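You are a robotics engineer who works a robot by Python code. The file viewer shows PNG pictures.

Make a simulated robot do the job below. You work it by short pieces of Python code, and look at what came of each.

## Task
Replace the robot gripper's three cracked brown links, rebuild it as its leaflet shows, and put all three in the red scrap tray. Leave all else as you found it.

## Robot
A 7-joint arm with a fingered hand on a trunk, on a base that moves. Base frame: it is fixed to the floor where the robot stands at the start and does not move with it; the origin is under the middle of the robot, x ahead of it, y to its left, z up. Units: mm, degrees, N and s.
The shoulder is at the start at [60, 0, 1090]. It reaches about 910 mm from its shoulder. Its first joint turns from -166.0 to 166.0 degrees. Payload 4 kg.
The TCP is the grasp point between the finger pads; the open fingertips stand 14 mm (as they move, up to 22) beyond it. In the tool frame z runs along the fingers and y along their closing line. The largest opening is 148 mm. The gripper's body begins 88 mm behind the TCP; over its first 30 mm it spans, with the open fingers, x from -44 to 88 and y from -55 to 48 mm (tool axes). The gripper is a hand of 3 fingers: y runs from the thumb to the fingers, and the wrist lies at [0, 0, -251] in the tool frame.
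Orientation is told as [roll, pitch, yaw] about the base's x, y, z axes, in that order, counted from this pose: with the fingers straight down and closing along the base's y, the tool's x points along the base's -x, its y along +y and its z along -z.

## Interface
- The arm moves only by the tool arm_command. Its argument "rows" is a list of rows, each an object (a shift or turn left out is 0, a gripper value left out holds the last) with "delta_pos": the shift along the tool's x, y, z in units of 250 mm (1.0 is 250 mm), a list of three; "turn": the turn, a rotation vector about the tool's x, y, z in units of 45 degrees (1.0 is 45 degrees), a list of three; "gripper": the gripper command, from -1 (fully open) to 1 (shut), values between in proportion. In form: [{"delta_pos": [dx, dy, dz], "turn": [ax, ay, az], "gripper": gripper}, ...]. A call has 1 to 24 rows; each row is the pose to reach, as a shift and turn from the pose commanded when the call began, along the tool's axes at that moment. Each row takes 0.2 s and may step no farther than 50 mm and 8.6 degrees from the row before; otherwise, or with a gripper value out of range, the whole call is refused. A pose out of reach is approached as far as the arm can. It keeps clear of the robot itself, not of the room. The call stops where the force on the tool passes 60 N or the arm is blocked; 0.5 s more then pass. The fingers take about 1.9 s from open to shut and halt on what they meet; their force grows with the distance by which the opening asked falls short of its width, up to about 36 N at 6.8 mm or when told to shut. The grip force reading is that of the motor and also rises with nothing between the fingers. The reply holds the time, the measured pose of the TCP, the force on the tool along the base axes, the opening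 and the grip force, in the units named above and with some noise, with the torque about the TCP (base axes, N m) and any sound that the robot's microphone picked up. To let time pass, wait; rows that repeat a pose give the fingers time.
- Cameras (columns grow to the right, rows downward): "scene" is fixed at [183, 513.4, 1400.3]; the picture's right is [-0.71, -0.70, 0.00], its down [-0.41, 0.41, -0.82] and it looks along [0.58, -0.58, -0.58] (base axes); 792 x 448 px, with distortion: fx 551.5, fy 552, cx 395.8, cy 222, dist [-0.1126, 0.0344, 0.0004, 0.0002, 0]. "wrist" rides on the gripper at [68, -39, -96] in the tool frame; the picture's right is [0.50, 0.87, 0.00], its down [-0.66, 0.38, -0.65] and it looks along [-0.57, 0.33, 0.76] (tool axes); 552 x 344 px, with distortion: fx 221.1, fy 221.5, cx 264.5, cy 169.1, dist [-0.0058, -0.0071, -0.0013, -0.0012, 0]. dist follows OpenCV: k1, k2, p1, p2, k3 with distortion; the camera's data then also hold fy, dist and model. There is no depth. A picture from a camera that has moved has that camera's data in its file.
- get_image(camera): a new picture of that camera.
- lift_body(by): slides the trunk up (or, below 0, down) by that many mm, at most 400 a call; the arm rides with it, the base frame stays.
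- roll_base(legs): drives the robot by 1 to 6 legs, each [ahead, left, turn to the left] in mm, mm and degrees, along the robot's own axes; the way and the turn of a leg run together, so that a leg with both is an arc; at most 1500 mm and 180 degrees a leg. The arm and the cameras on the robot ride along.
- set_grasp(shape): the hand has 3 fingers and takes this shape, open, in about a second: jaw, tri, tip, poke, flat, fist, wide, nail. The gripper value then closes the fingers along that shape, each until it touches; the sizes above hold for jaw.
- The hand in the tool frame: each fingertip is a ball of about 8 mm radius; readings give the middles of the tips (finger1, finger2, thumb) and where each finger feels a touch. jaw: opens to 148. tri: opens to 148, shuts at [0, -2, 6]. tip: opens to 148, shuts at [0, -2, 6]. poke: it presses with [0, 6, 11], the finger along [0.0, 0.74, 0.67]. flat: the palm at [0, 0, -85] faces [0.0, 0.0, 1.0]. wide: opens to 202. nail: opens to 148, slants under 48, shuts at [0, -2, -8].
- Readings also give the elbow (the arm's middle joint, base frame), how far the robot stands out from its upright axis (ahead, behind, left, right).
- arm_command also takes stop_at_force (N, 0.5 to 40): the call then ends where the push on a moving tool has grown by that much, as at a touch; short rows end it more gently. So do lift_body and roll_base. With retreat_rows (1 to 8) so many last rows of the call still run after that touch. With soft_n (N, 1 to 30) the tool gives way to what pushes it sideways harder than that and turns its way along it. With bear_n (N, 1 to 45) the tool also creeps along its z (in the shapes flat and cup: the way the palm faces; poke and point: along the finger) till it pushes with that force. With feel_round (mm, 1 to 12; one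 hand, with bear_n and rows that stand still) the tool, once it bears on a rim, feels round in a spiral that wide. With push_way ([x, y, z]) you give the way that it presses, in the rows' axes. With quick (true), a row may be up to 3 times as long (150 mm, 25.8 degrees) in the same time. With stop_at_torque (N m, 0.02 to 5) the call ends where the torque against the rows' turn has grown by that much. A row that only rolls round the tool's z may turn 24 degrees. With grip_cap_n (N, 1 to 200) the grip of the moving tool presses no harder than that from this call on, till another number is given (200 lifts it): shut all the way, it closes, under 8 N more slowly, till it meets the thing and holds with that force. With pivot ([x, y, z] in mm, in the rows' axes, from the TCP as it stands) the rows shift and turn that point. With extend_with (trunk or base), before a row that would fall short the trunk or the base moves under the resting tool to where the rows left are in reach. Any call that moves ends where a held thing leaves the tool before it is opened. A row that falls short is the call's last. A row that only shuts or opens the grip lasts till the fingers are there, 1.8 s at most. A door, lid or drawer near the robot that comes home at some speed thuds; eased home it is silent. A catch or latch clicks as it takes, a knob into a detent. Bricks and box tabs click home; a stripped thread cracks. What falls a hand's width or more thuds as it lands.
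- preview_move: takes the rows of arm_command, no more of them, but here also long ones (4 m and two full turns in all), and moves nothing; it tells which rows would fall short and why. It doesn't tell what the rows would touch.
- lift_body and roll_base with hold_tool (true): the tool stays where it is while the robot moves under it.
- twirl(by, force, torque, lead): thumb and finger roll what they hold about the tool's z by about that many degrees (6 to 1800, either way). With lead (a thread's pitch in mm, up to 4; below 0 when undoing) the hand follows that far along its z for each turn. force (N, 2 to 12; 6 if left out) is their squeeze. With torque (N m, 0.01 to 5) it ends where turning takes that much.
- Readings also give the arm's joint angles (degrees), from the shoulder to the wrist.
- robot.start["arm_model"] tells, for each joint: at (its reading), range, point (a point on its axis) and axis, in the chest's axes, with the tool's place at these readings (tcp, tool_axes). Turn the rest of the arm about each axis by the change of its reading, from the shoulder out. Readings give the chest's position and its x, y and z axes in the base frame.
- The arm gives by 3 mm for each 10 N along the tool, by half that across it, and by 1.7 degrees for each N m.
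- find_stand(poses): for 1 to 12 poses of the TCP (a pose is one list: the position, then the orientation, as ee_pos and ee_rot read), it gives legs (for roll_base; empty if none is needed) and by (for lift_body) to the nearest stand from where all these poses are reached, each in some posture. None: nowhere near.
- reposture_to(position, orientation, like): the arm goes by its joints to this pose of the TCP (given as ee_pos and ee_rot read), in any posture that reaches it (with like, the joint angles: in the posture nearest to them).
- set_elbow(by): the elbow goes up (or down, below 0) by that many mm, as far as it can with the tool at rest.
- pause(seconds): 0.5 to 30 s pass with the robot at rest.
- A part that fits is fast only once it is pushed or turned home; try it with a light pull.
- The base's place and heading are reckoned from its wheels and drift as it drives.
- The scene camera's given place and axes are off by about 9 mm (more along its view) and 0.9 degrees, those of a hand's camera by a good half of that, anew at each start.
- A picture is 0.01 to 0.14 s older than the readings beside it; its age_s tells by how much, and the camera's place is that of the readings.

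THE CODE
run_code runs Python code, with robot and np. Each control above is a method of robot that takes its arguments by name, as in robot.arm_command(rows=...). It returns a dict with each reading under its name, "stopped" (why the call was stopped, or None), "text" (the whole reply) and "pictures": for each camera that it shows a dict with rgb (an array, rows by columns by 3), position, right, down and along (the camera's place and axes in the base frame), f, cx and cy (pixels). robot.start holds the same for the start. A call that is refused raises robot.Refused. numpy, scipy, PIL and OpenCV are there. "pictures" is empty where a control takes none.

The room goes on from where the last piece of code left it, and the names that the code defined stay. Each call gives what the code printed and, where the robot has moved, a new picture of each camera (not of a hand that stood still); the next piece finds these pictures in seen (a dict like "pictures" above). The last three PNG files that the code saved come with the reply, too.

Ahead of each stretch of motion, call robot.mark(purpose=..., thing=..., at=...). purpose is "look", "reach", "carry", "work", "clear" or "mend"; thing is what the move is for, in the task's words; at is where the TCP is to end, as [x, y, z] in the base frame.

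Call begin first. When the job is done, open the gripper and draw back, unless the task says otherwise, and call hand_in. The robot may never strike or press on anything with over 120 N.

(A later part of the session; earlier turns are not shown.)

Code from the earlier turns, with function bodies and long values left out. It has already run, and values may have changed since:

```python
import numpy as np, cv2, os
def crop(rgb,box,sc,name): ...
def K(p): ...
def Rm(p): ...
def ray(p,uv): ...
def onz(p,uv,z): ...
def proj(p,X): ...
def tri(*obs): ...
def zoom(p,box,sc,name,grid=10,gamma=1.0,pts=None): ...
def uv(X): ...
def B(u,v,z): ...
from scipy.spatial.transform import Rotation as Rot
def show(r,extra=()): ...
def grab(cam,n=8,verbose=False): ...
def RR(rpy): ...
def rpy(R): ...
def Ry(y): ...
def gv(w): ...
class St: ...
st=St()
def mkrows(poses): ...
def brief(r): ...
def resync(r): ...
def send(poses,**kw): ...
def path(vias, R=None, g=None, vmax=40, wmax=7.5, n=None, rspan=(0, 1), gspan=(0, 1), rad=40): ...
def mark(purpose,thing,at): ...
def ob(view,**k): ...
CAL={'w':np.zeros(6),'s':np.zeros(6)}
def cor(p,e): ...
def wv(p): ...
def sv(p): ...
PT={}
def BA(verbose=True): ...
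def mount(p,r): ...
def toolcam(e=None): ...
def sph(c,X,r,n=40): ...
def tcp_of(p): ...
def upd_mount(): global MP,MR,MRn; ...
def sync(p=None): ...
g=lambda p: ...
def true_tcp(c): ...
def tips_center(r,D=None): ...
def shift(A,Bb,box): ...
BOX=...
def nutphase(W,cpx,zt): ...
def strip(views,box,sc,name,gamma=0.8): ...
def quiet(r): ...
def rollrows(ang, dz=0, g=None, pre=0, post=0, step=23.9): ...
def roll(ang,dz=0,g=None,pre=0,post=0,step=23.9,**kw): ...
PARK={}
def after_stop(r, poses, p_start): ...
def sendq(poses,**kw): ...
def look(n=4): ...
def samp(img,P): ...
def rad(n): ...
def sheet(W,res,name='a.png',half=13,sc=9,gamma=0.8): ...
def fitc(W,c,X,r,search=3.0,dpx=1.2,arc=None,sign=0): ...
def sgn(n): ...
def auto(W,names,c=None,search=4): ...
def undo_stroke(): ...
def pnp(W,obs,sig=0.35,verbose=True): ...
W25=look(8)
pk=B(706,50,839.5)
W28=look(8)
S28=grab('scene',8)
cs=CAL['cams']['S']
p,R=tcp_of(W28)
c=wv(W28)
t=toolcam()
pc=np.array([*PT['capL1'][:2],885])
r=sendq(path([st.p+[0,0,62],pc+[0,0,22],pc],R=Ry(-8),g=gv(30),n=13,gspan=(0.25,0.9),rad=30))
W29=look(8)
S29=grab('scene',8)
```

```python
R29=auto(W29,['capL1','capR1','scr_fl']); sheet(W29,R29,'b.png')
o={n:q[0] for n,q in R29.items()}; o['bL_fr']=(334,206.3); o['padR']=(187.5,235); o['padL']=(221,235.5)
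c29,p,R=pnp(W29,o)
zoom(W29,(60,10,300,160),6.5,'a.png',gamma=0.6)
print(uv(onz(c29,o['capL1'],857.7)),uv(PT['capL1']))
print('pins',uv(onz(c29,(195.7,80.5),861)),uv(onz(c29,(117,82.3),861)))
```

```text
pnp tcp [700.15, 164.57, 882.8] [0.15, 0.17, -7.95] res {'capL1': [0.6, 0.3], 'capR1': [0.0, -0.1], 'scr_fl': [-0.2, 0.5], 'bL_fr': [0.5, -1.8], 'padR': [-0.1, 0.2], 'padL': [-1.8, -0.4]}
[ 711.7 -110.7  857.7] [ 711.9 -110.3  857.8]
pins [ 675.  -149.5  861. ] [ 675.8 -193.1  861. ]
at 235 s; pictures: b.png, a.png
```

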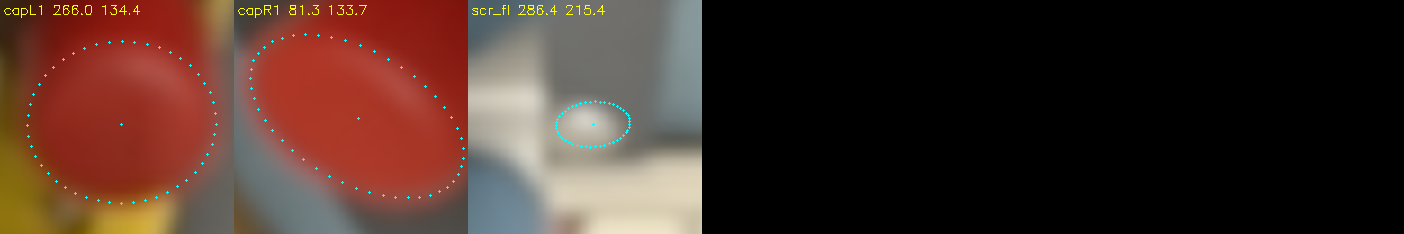

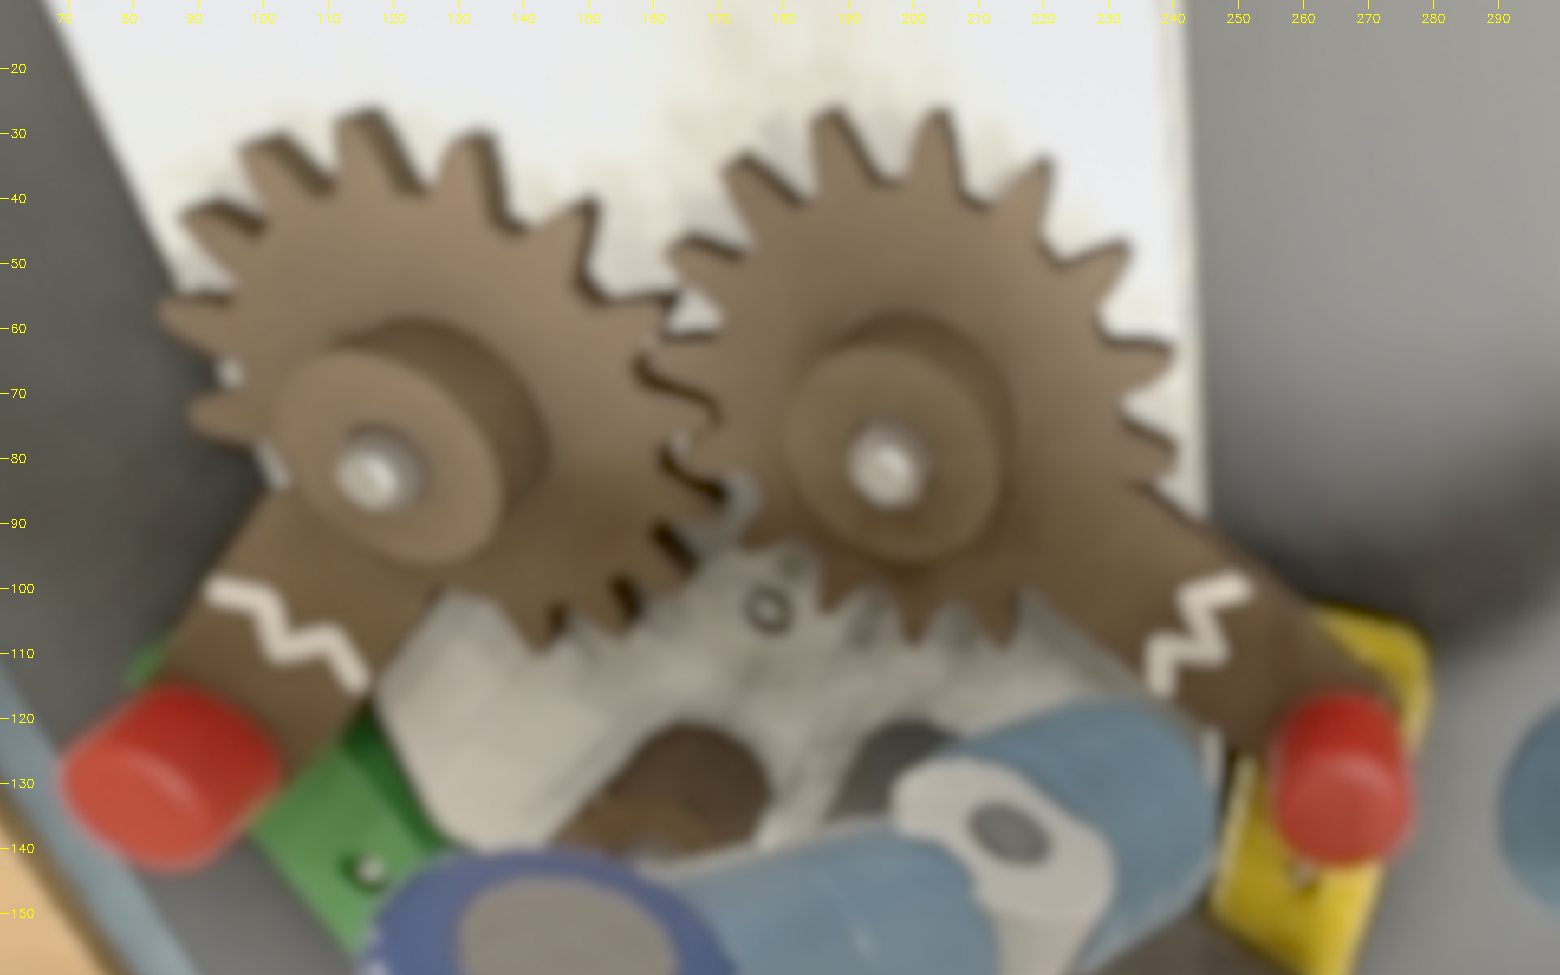

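```python
Xc=onz(c29,o['capL1'],857.7); tgt=np.array([Xc[0],Xc[1],859.6]); d=tgt-p; print(d)
r=sendq(path([st.p+d+[0,0,5]],R=Ry(40),g=gv(25),n=8)); st.yaw=40
r=sendq(path([st.p+[0,0,-5]],n=3),stop_at_force=2.0)
if r['stopped']: st_z=st.p+[0,0,0.8]
else: st_z=st.p
r=sendq([(st_z,st.R,gv(18)),(st_z,st.R,1.0)],grip_cap_n=14); print(r['fingertips'],r.get('touch'))
W30=look(8); zoom(W30,(190,80,350,220),8,'a.png',gamma=0.7)
S30=grab('scene',8); zoom(S30,(250,220,370,320),10,'b.png',gamma=0.8)
```

```text
[  1.2  -0.6 -23.2]
  t=237 pos [702.6, 165.8, 865.2] rot [0.1, 0.0, 40.2] F [-0.6, 0.7, 0.2] Mz 0.0 w 26.0 gf 0.1 J7 -62.8 tips [-1.1 -0.2]  
  t=238 pos [701.7, 164.8, 860.8] rot [0.1, 0.2, 40.1] F [0.1, 0.4, 0.5] Mz 0.03 w 26.0 gf 0.1 J7 -62.5 tips [-1.1 -0.2]  
  t=240 pos [701.5, 164.8, 860.6] rot [0.1, 0.2, 40.1] F [-0.03, -0.14, 0.09] Mz -0.03 w 19.5 gf 13.7 J7 -62.4 tips [ 0.1 -1.3]  
[[9.8, 5.8, 2.9], [-9.9, 5.5, 2.5], [-0.2, -13.3, 3.6]] [[5.6, 2.5, 3.2], [-5.7, 3.1, 3.6], [-0.2, -8.3, 4.1]]
  cam tcp [703.2 165.3 860.3] [0.01, 0.01, 40.06] cmd [702.6 163.8 861.8]
at 240 s; pictures: scene, wrist, a.png, b.png
```

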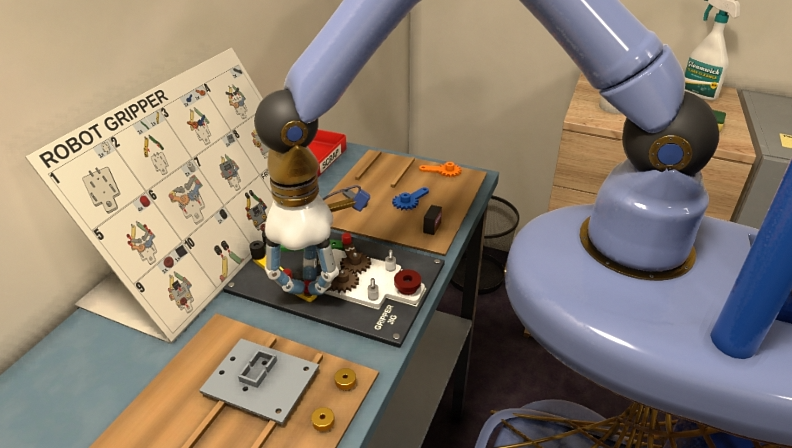

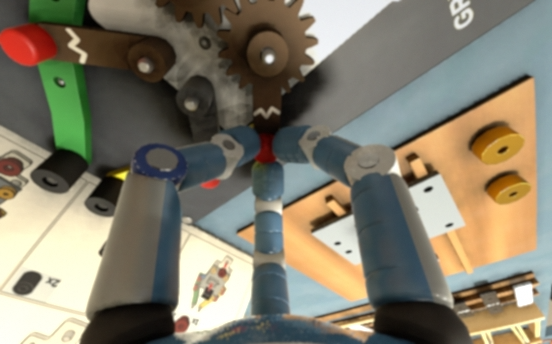

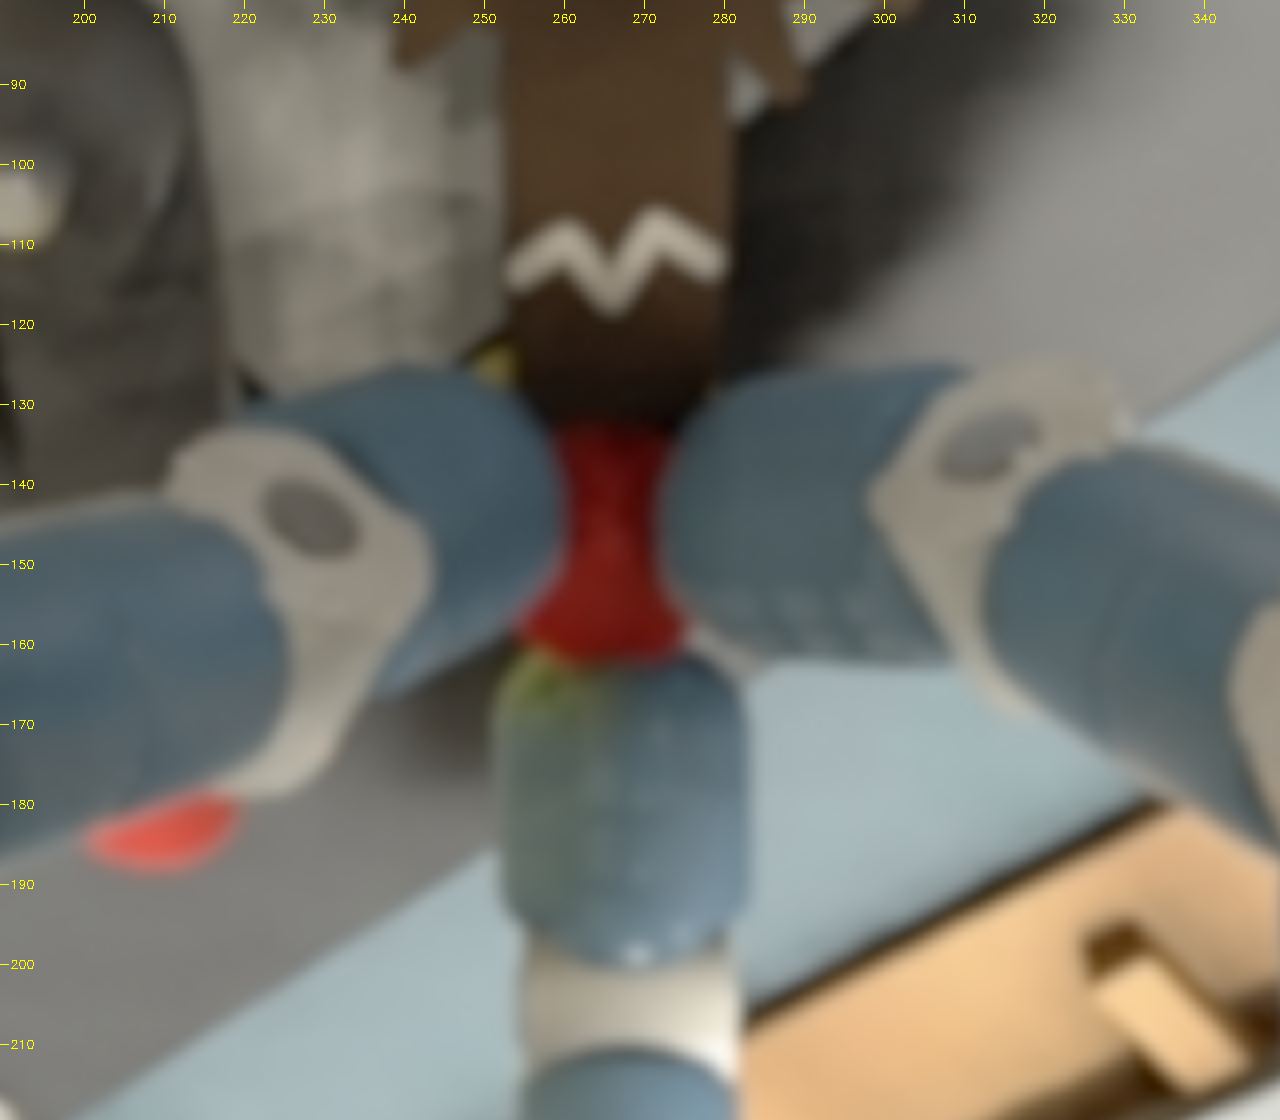

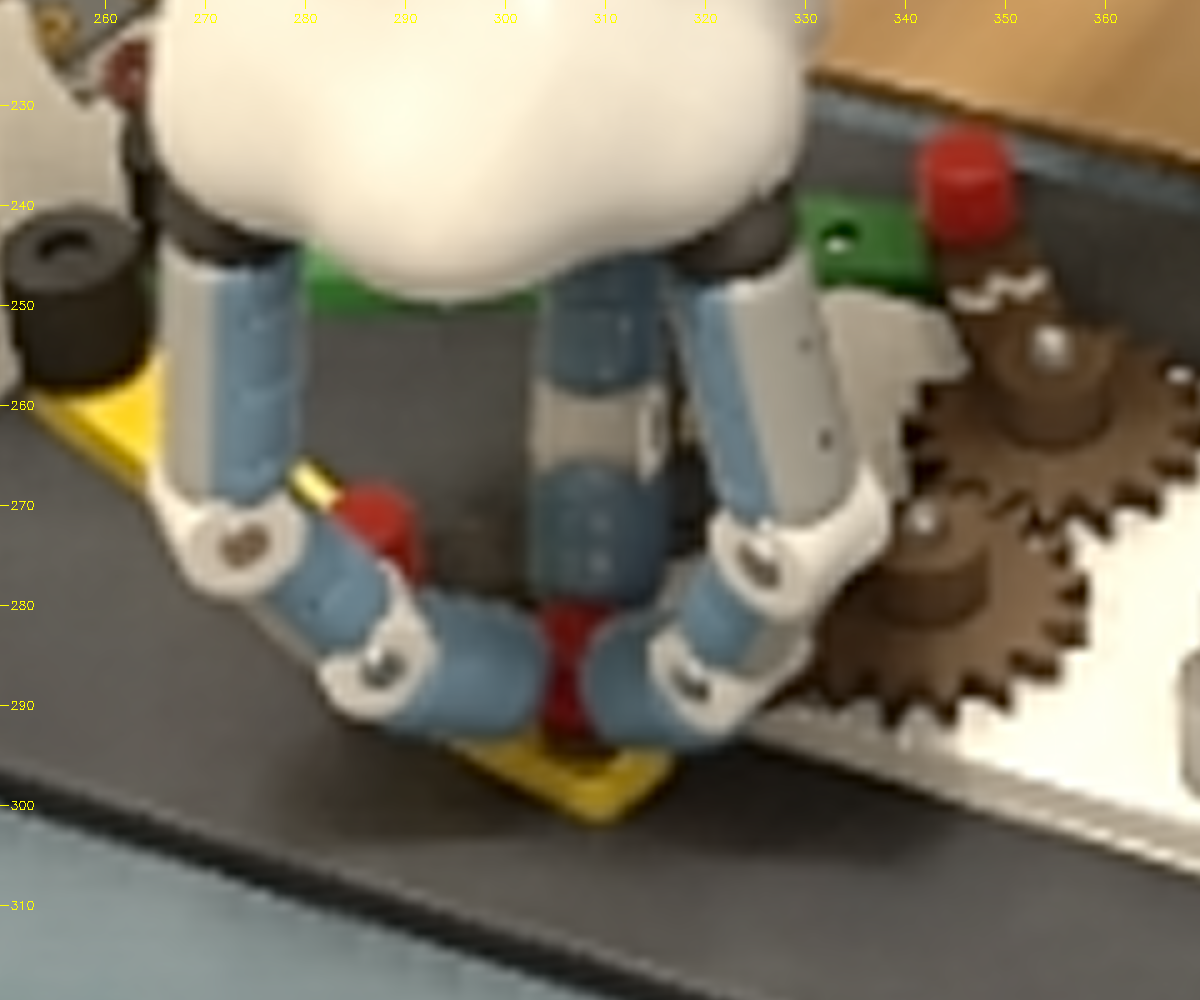

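```python
r=sendq([(st.p,st.R,gv(24))])
r=sendq(path([st.p+[0,0,-4.2]],n=2),stop_at_force=2.0)
r=sendq([(st.p,st.R,1.0),(st.p,st.R,1.0)],grip_cap_n=14); print(r['fingertips'],r.get('touch'))
W31=look(8); zoom(W31,(190,80,350,220),8,'a.png',gamma=0.7)
```

```text
t=241 pos [701.7, 164.9, 860.7] rot [0.1, 0.2, 40.1] F [-0.36, -0.06, 0.05] Mz -0.01 w 22.8 gf 0.0 J7 -62.5 tips [ 0.1 -2. ]  
  t=242 pos [702.8, 164.6, 856.4] rot [0.1, 0.2, 40.1] F [0.1, 0.8, 0.3] Mz 0.01 w 22.3 gf 0.1 J7 -62.3 tips [ 0.1 -1.9]  
  t=243 pos [703.3, 164.7, 855.9] rot [0.1, 0.2, 40.1] F [0.55, -0.07, 0.21] Mz -0.03 w 12.6 gf 10.1 J7 -62.3 tips [1.4 0.3]  
[[11.9, 7.6, 3.7], [-10.1, 6.0, 5.2], [-0.2, -12.4, 5.2]] [[8.7, 3.3, 6.8], [-4.5, 4.1, 5.7], [0.5, -7.5, 6.2]]
  cam tcp [703.5 164.1 854.6] [0.08, 0.11, 40.03] cmd [702.6 163.8 857.6]
at 243 s; pictures: scene, wrist, a.png
```

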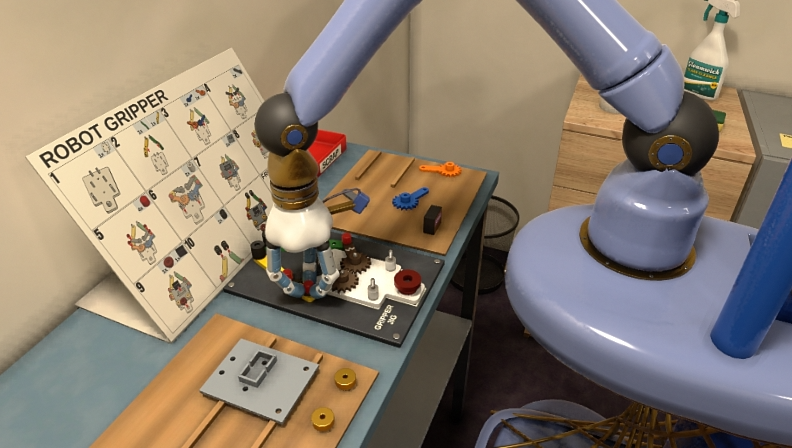

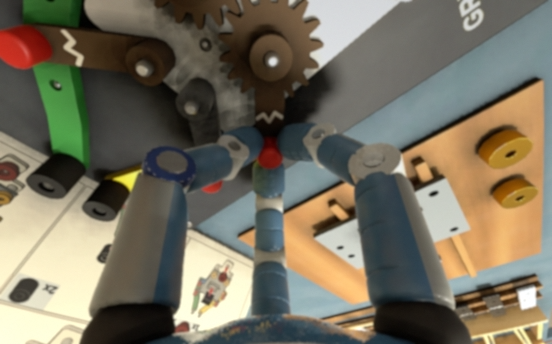

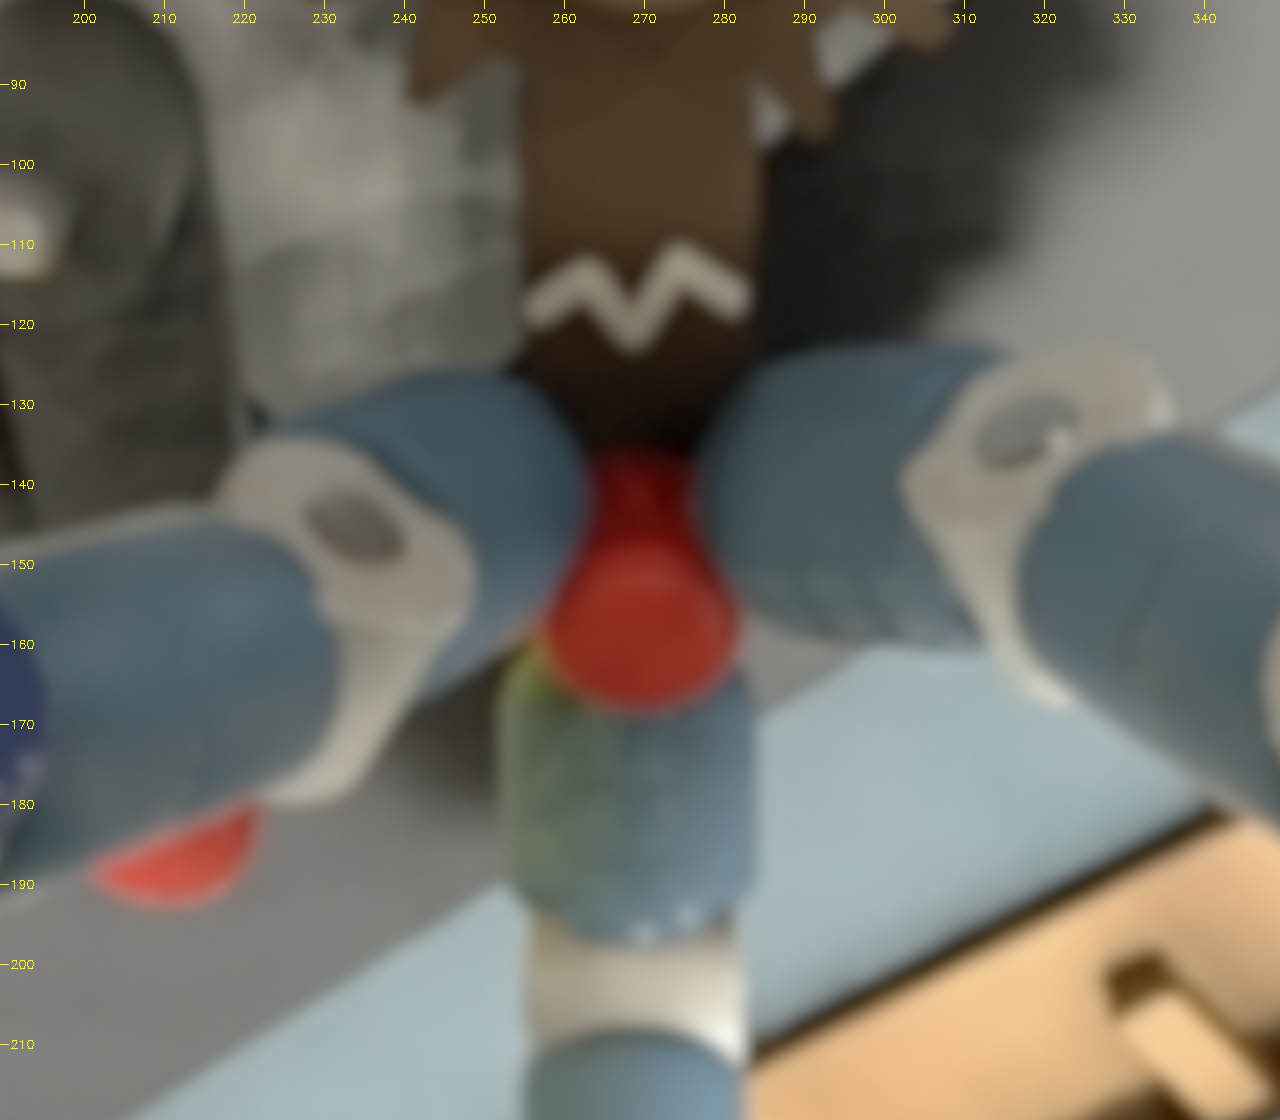

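```python
HOME={'capL1':(st.p.copy(),st.R.copy(),W31)}
mark('work','red cap on the left gear link',st.p+[0,0,20])
pz=st.p.copy()
r=sendq([(pz+[0,0,k],st.R,None) for k in (1.5,3,4.5,6.5)],stop_at_force=6.0); print(r['fingertips'],r.get('touch'))
W32=look(8); zoom(W32,(190,80,350,220),8,'a.png',gamma=0.7)
S32=grab('scene',8); strip([S30,S32],(270,250,350,320),10,'b.png')
```

```text
t=244 pos [701.7, 164.8, 861.9] rot [0.2, 0.2, 40.1] F [-0.2, -0.6, -2.2] Mz -0.04 w 11.5 gf 9.6 J7 -62.7 tips [2.5 0.4]  
[[11.3, 7.6, 4.1], [-7.8, 5.3, 4.8], [0.1, -10.8, 5.7]] [[10.4, 2.5, 10.9], [-4.7, 2.4, 4.9], [-0.3, -8.1, 4.1]]
  cam tcp [703.6 165.1 862. ] [0.21, 0.09, 39.99] cmd [702.6 163.8 864.1]
at 244 s; pictures: scene, wrist, a.png, t.png, b.png
```

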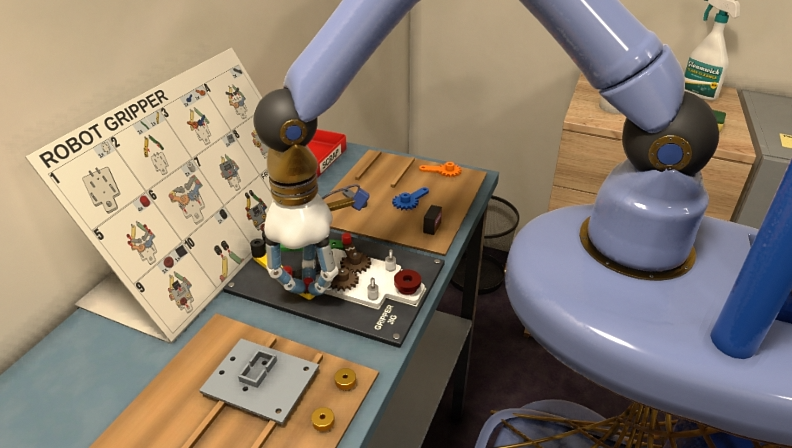

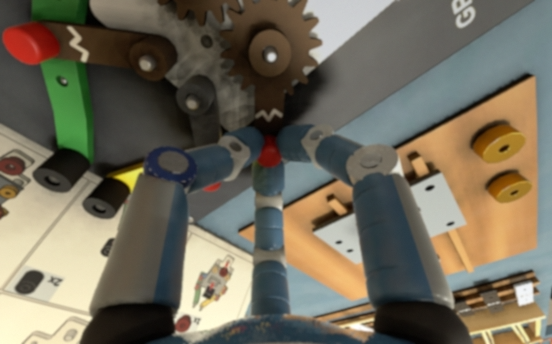

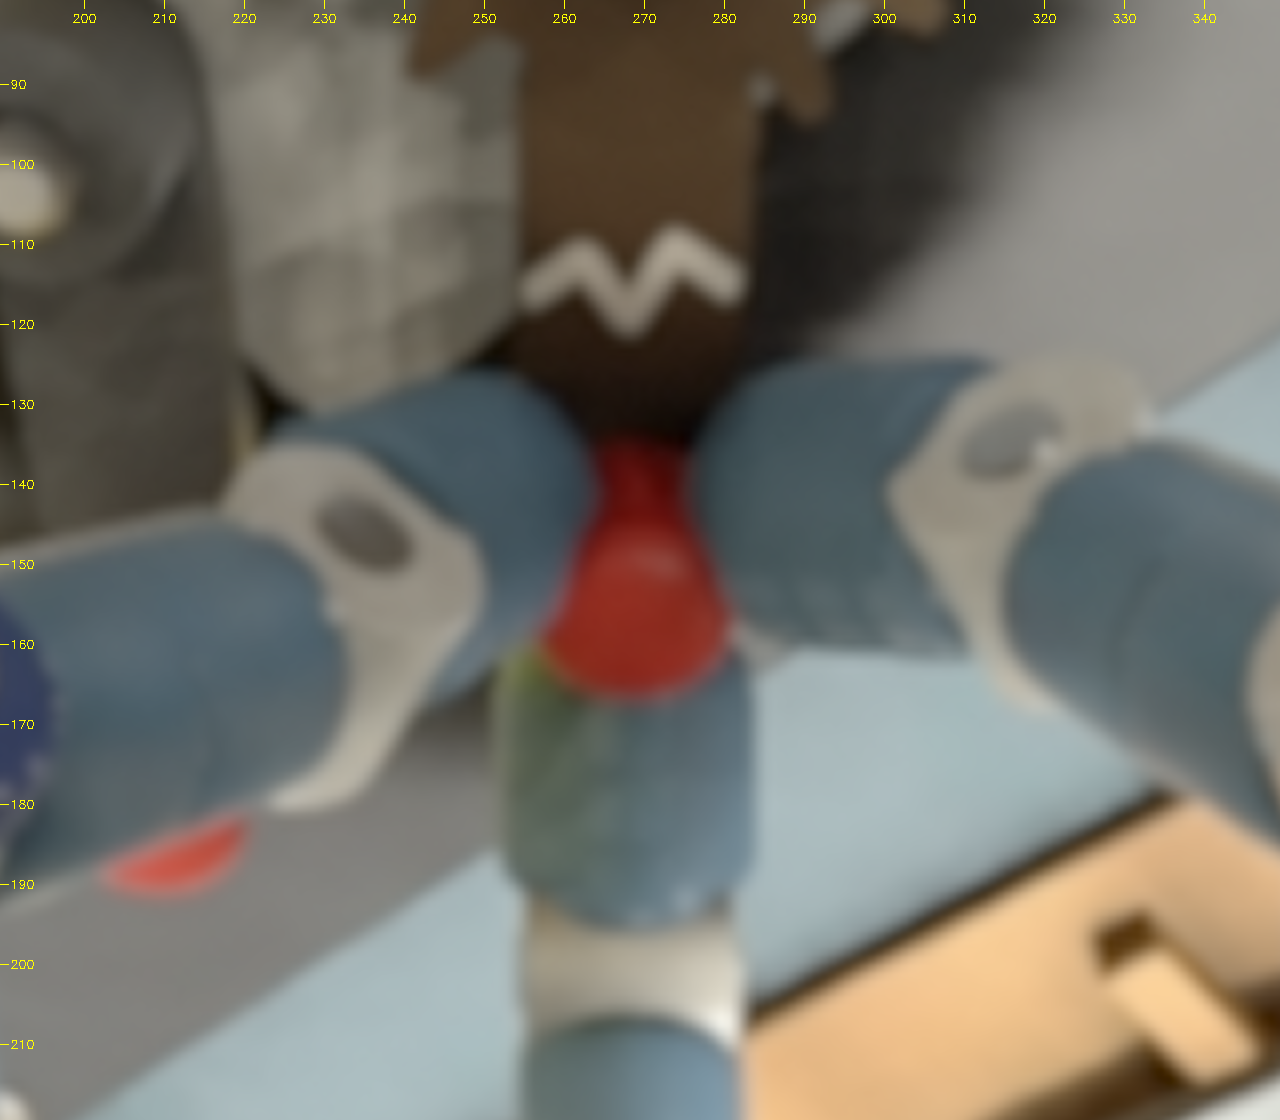

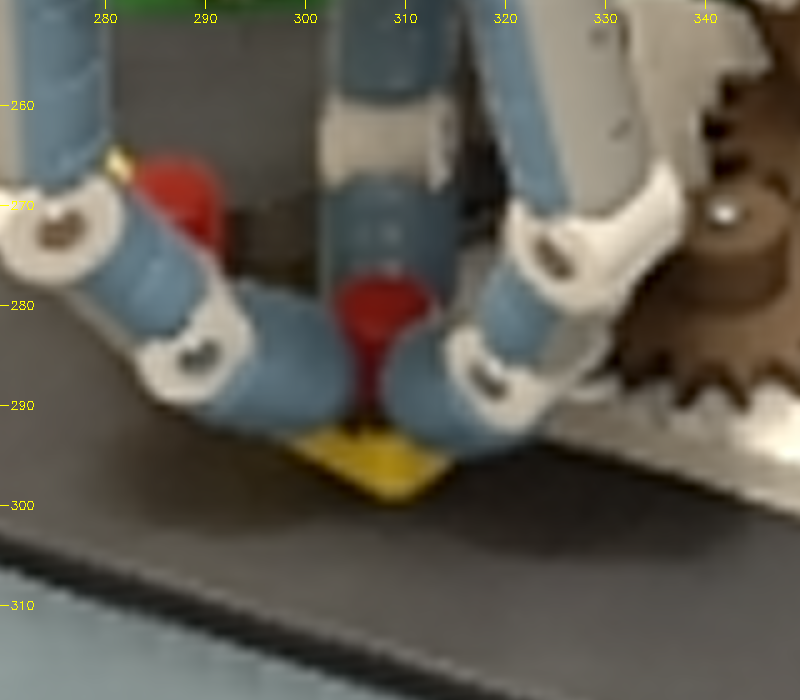

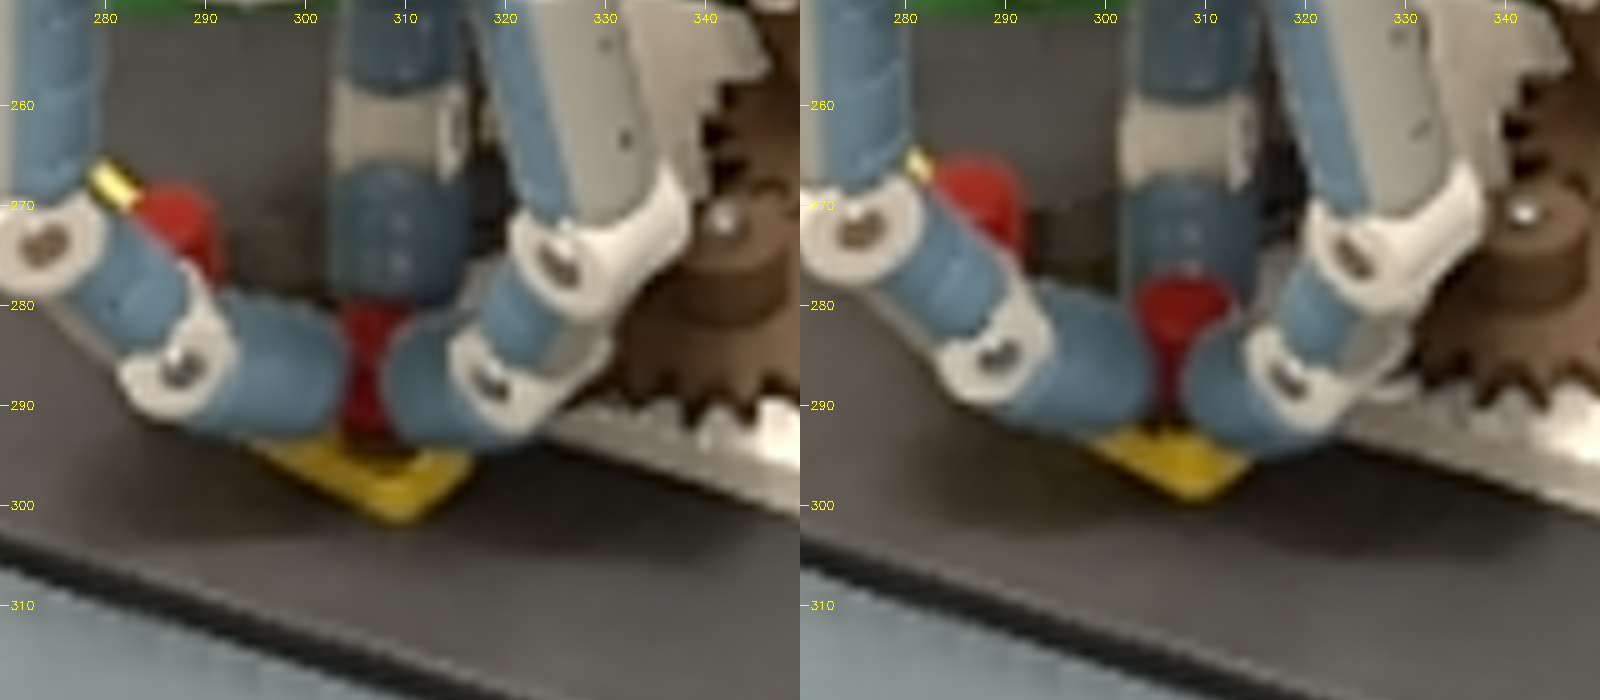

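```python
p0,R0_,_=HOME['capL1']
r=sendq(path([p0+[0,0,-0.8]],n=4),stop_at_force=8); print(r['fingertips'],r.get('touch'))
def tilted(p,R,dirdeg,ang,piv):
    a=np.radians(dirdeg+22); d=np.array([np.cos(a),np.sin(a),0]); Q=Rot.from_rotvec(np.radians(ang)*np.cross([0,0,1],d)).as_matrix()
    return piv+Q@(p-piv),Q@R
pb=st.p.copy(); a=np.radians(228+22); piv=pb+np.array([7*np.cos(a),7*np.sin(a),-11])
r=sendq([(*tilted(pb,R0_,228,k,piv),None) for k in (2,4,6,8,10,10)],grip_cap_n=18); print(r['fingertips'],r.get('touch'),r['moment'])
W33=look(8); zoom(W33,(190,80,350,220),8,'a.png',gamma=0.7)
S33=grab('scene',8); zoom(S33,(240,220,380,320),10,'b.png',gamma=0.8)
```

```text
t=245 pos [703.1, 164.6, 855.6] rot [0.1, 0.2, 40.1] F [0.0, -0.3, 1.3] Mz -0.03 w 12.1 gf 9.5 J7 -62.3 tips [3.2 0.1]  
[[12.4, 6.6, 4.2], [-7.6, 3.5, 5.5], [0.1, -10.8, 5.7]] [[11.3, 1.5, 11.2], [-5.1, 3.0, 5.4], [0.8, -8.3, 7.4]]
  t=247 pos [703.1, 163.4, 856.7] rot [5.1, -8.5, 39.6] F [2.1, 2.8, 1.0] Mz 0.03 w 12.1 gf 17.5 J7 -62.9 tips [ 4.3 -1.2] pop 
[[10.7, 6.3, 3.6], [-5.5, 0.5, 2.1], [-0.4, -10.0, 4.7]] [[12.2, 2.4, 12.5], [-2.7, 1.2, 3.2], [4.0, -10.6, 12.0]] [-0.06, 0.04, 0.03]
  cam tcp [702.9 163.2 857.2] [5.13, -8.45, 39.61] cmd [701.9 161.9 857.8]
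at 247 s; pictures: scene, wrist, a.png, b.png
```

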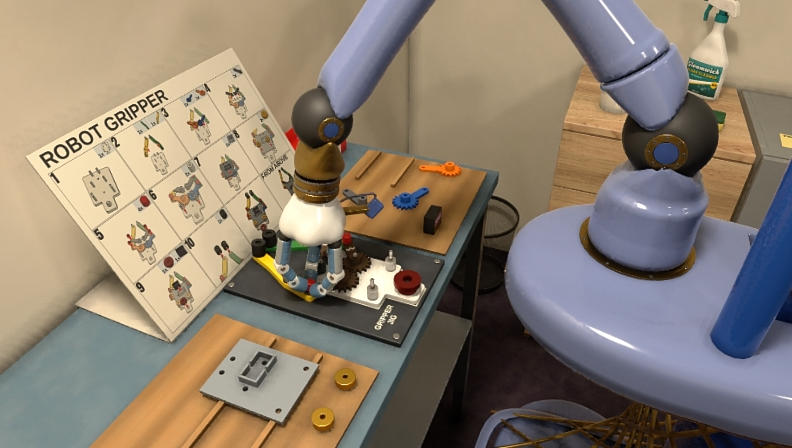

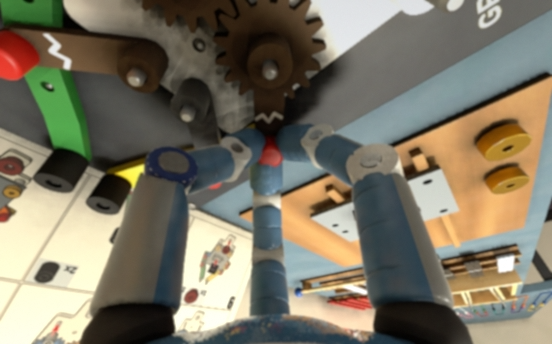

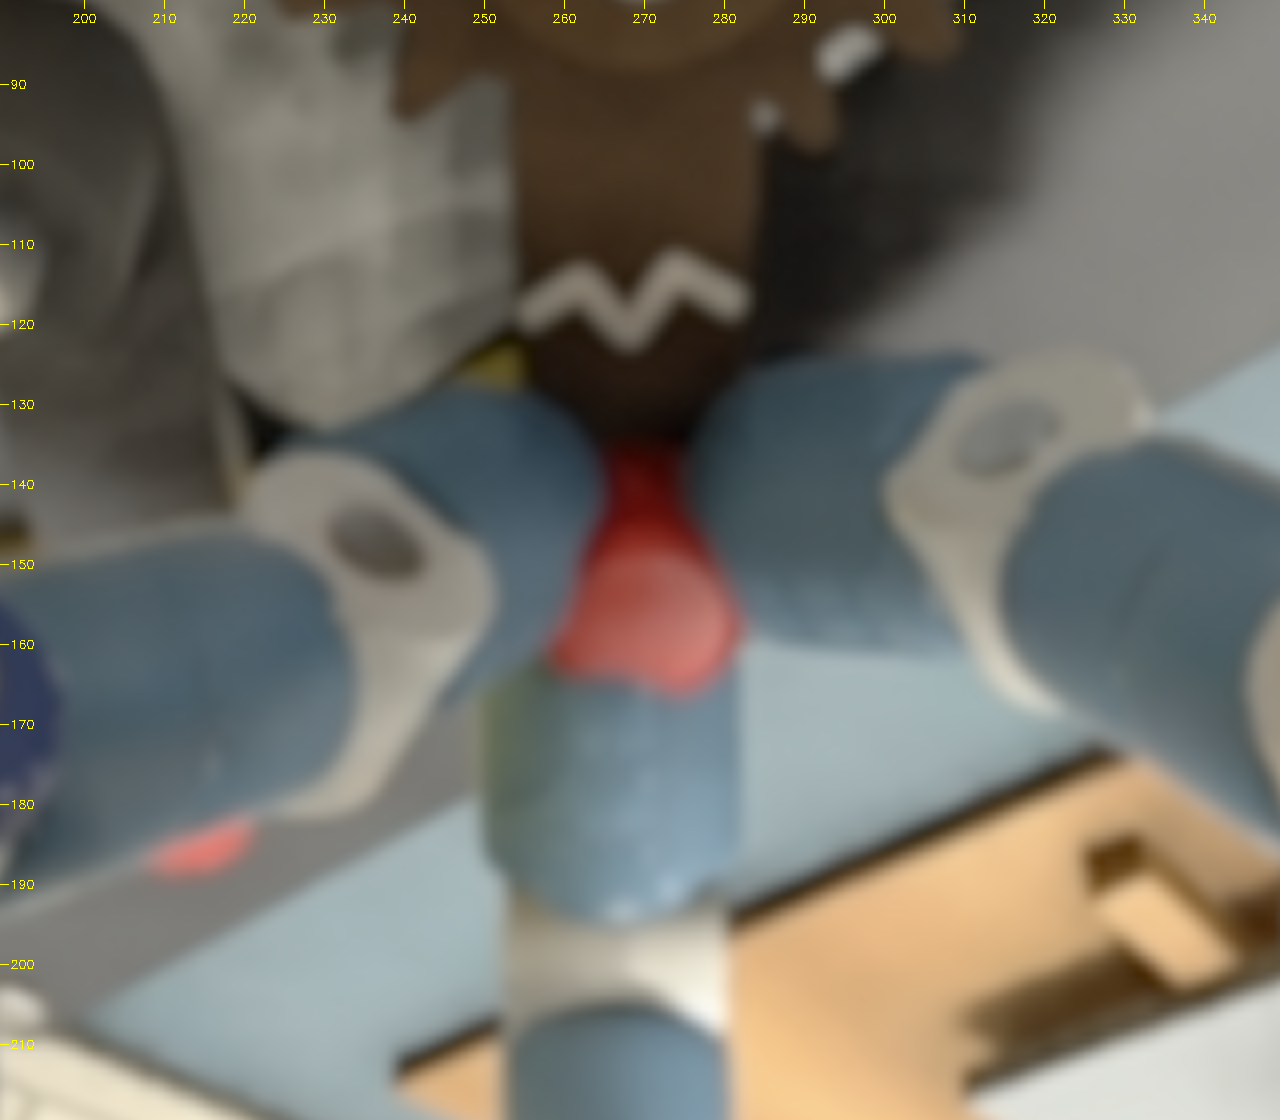

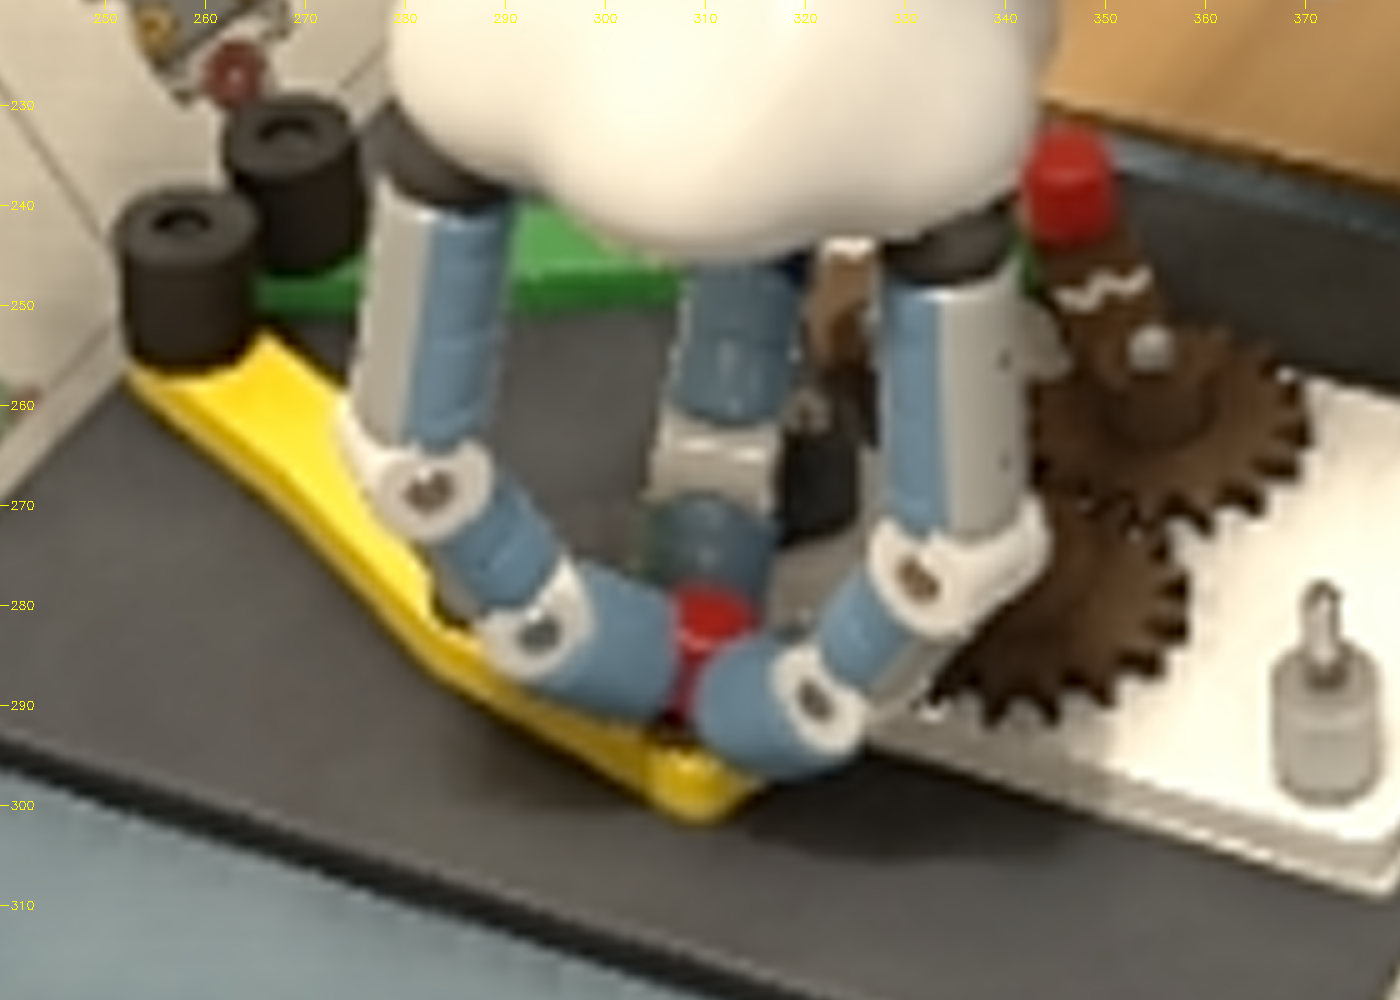

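```python
r=sendq([(*tilted(pb+[0,0,dz],R0_,228,k,piv),None) for k,dz in ((7,0.3),(3.5,0.8),(0,1.5))],grip_cap_n=9); print(r['fingertips'],r.get('touch'),r['moment'])
W34=look(8); zoom(W34,(190,80,350,220),8,'a.png',gamma=0.7)
S34=grab('scene',8); zoom(S34,(240,220,380,320),10,'b.png',gamma=0.8)
```

```text
t=248 pos [703.7, 164.8, 857.5] rot [0.4, -0.3, 40.0] F [4.9, 3.1, 0.7] Mz -0.02 w 11.1 gf 9.1 J7 -62.6 tips [ 5.1 -0.4]  
[[9.9, 8.2, 3.7], [-4.8, 0.5, 1.8], [-0.1, -8.9, 3.8]] [[10.1, 5.4, 8.9], [-2.9, 0.5, 2.2], [2.7, -7.8, 8.3]] [0.04, -0.01, -0.02]
  cam tcp [704.3 164.3 857.1] [0.44, -0.21, 40.0] cmd [702.6 163.8 858.3]
at 248 s; pictures: scene, wrist, a.png, b.png
```

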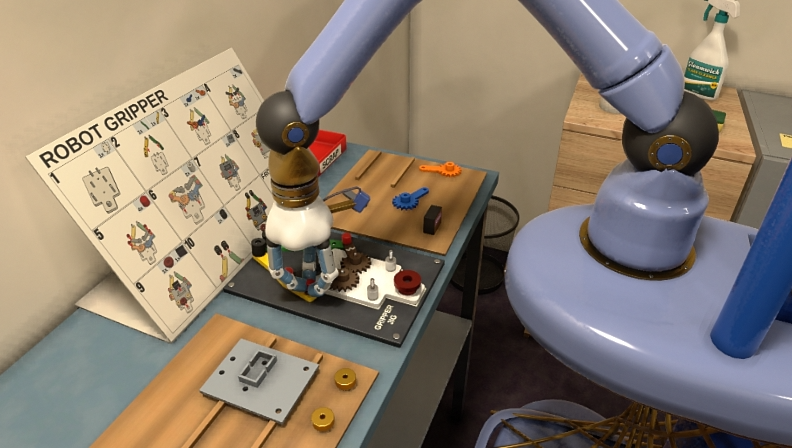

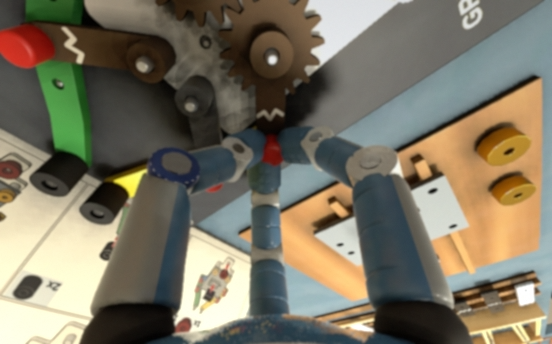

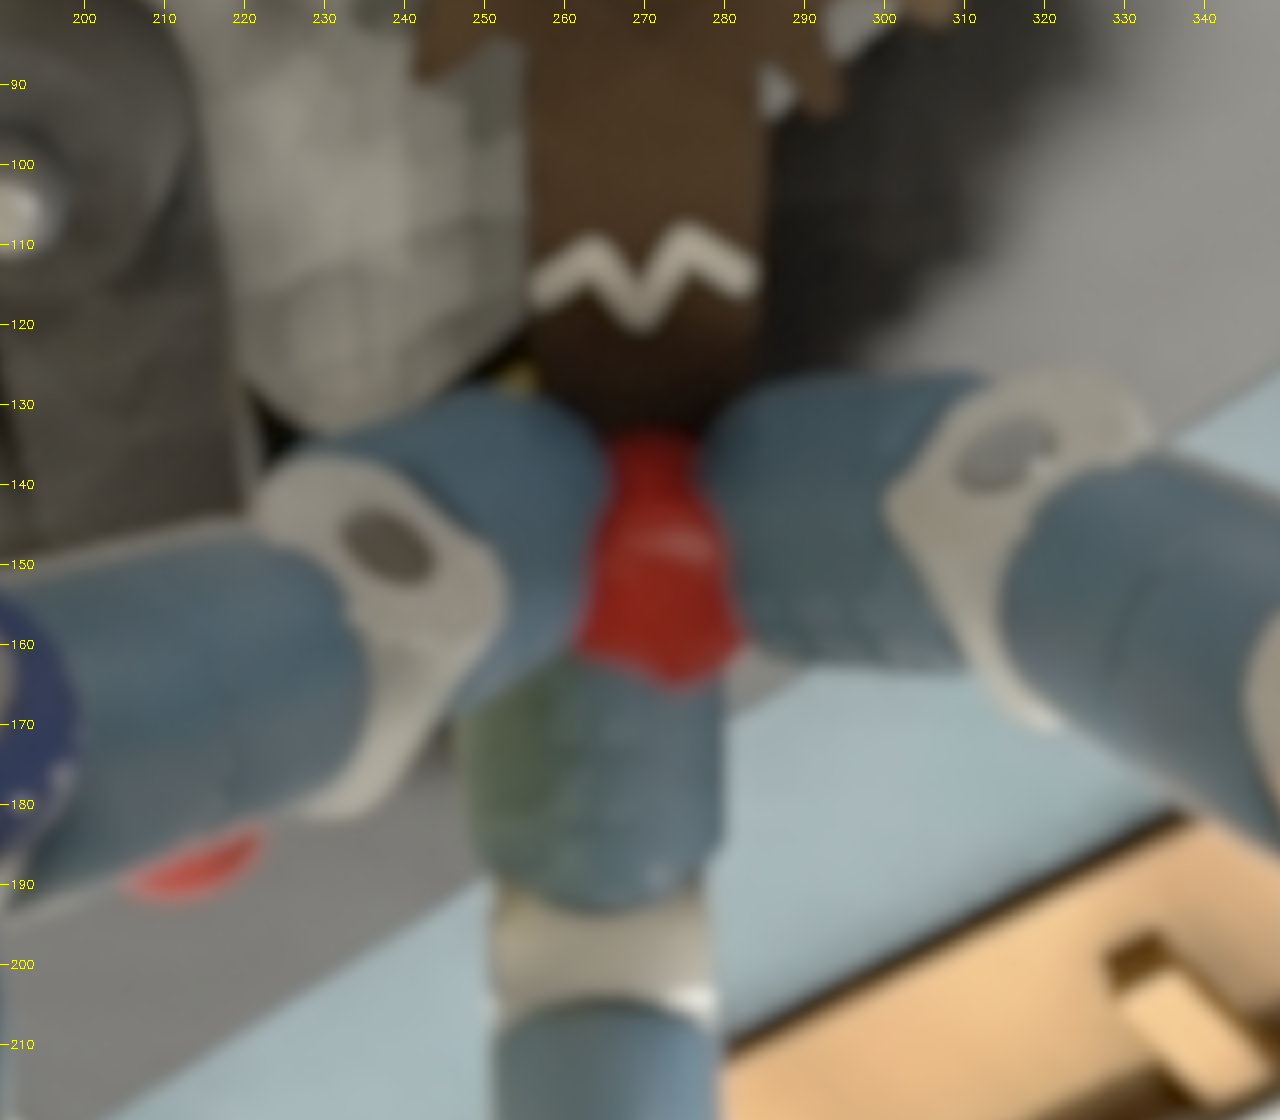

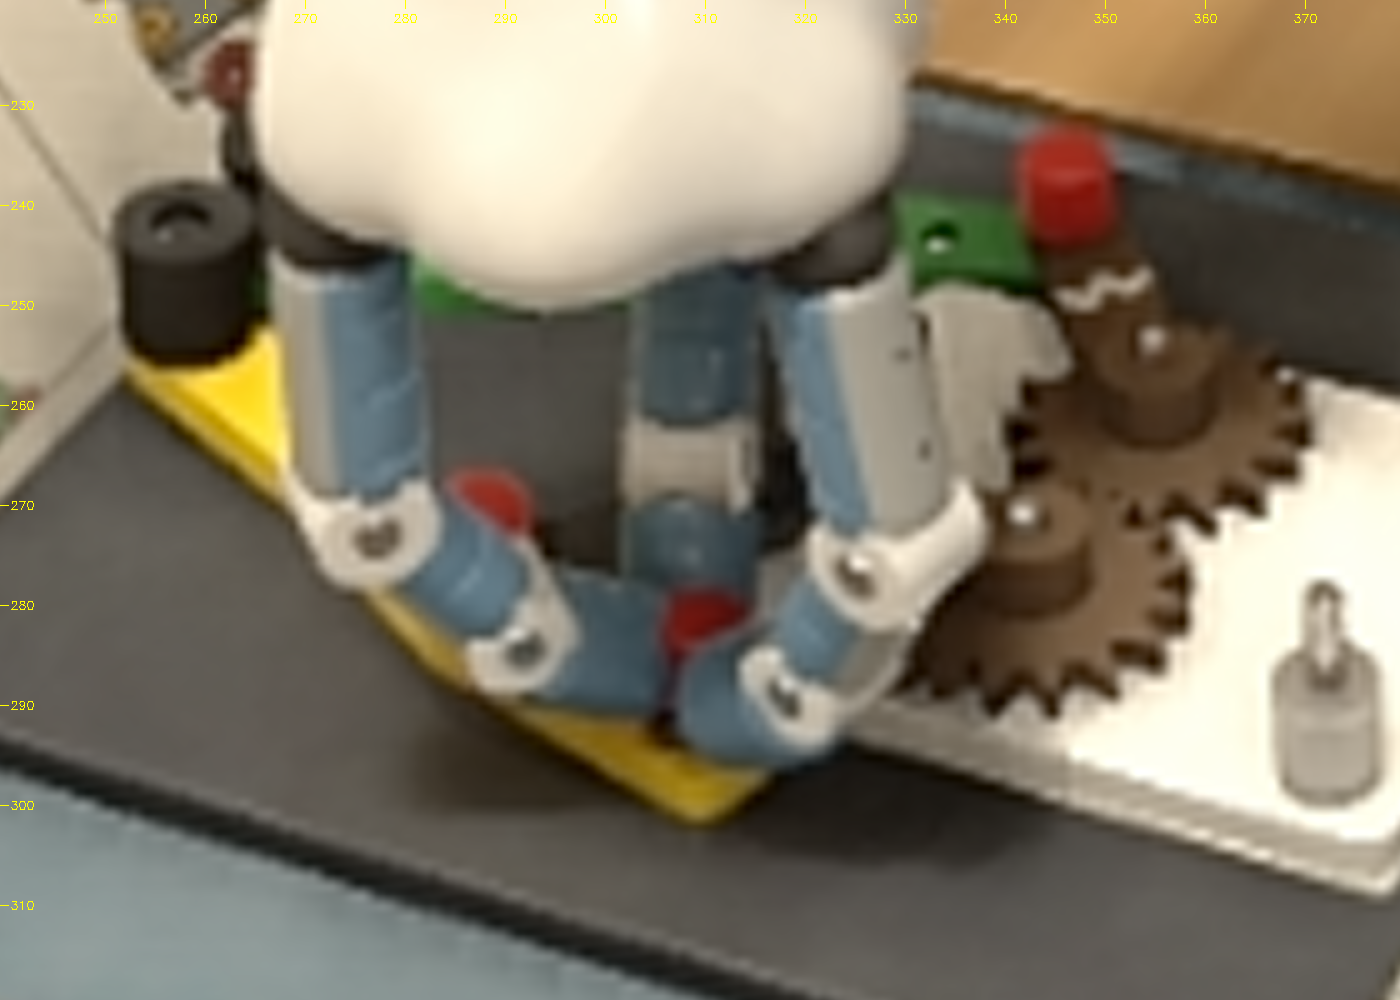

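```python
mark('mend','red cap on the left gear link',st.p)
r=sendq([(st.p,st.R,gv(25))])
W35=look(8); zoom(W35,(190,80,350,220),8,'a.png',gamma=0.7)
S35=grab('scene',8); zoom(S35,(240,220,380,320),10,'b.png',gamma=0.8)
BOX['padL']=(248,238,263,258)
for k in('padL','padR','capR2','knob'): print(k,shift(S28,S35,BOX[k]))
```

```text
t=250 pos [703.5, 164.6, 858.0] rot [0.4, -0.3, 40.0] F [0.59, 0.7, 0.46] Mz -0.01 w 26.2 gf 0.0 J7 -62.6 tips [0.9 0.6]  
  cam tcp [703.8 165.9 857.3] [0.36, -0.25, 40.02] cmd [702.6 163.8 858.3]
padL [-0.54, -0.23, 0.87]
padR [-3.16, 4.25, 0.55]
capR2 None
knob [0.29, 0.62, 0.93]
at 250 s; pictures: scene, wrist, a.png, b.png
```

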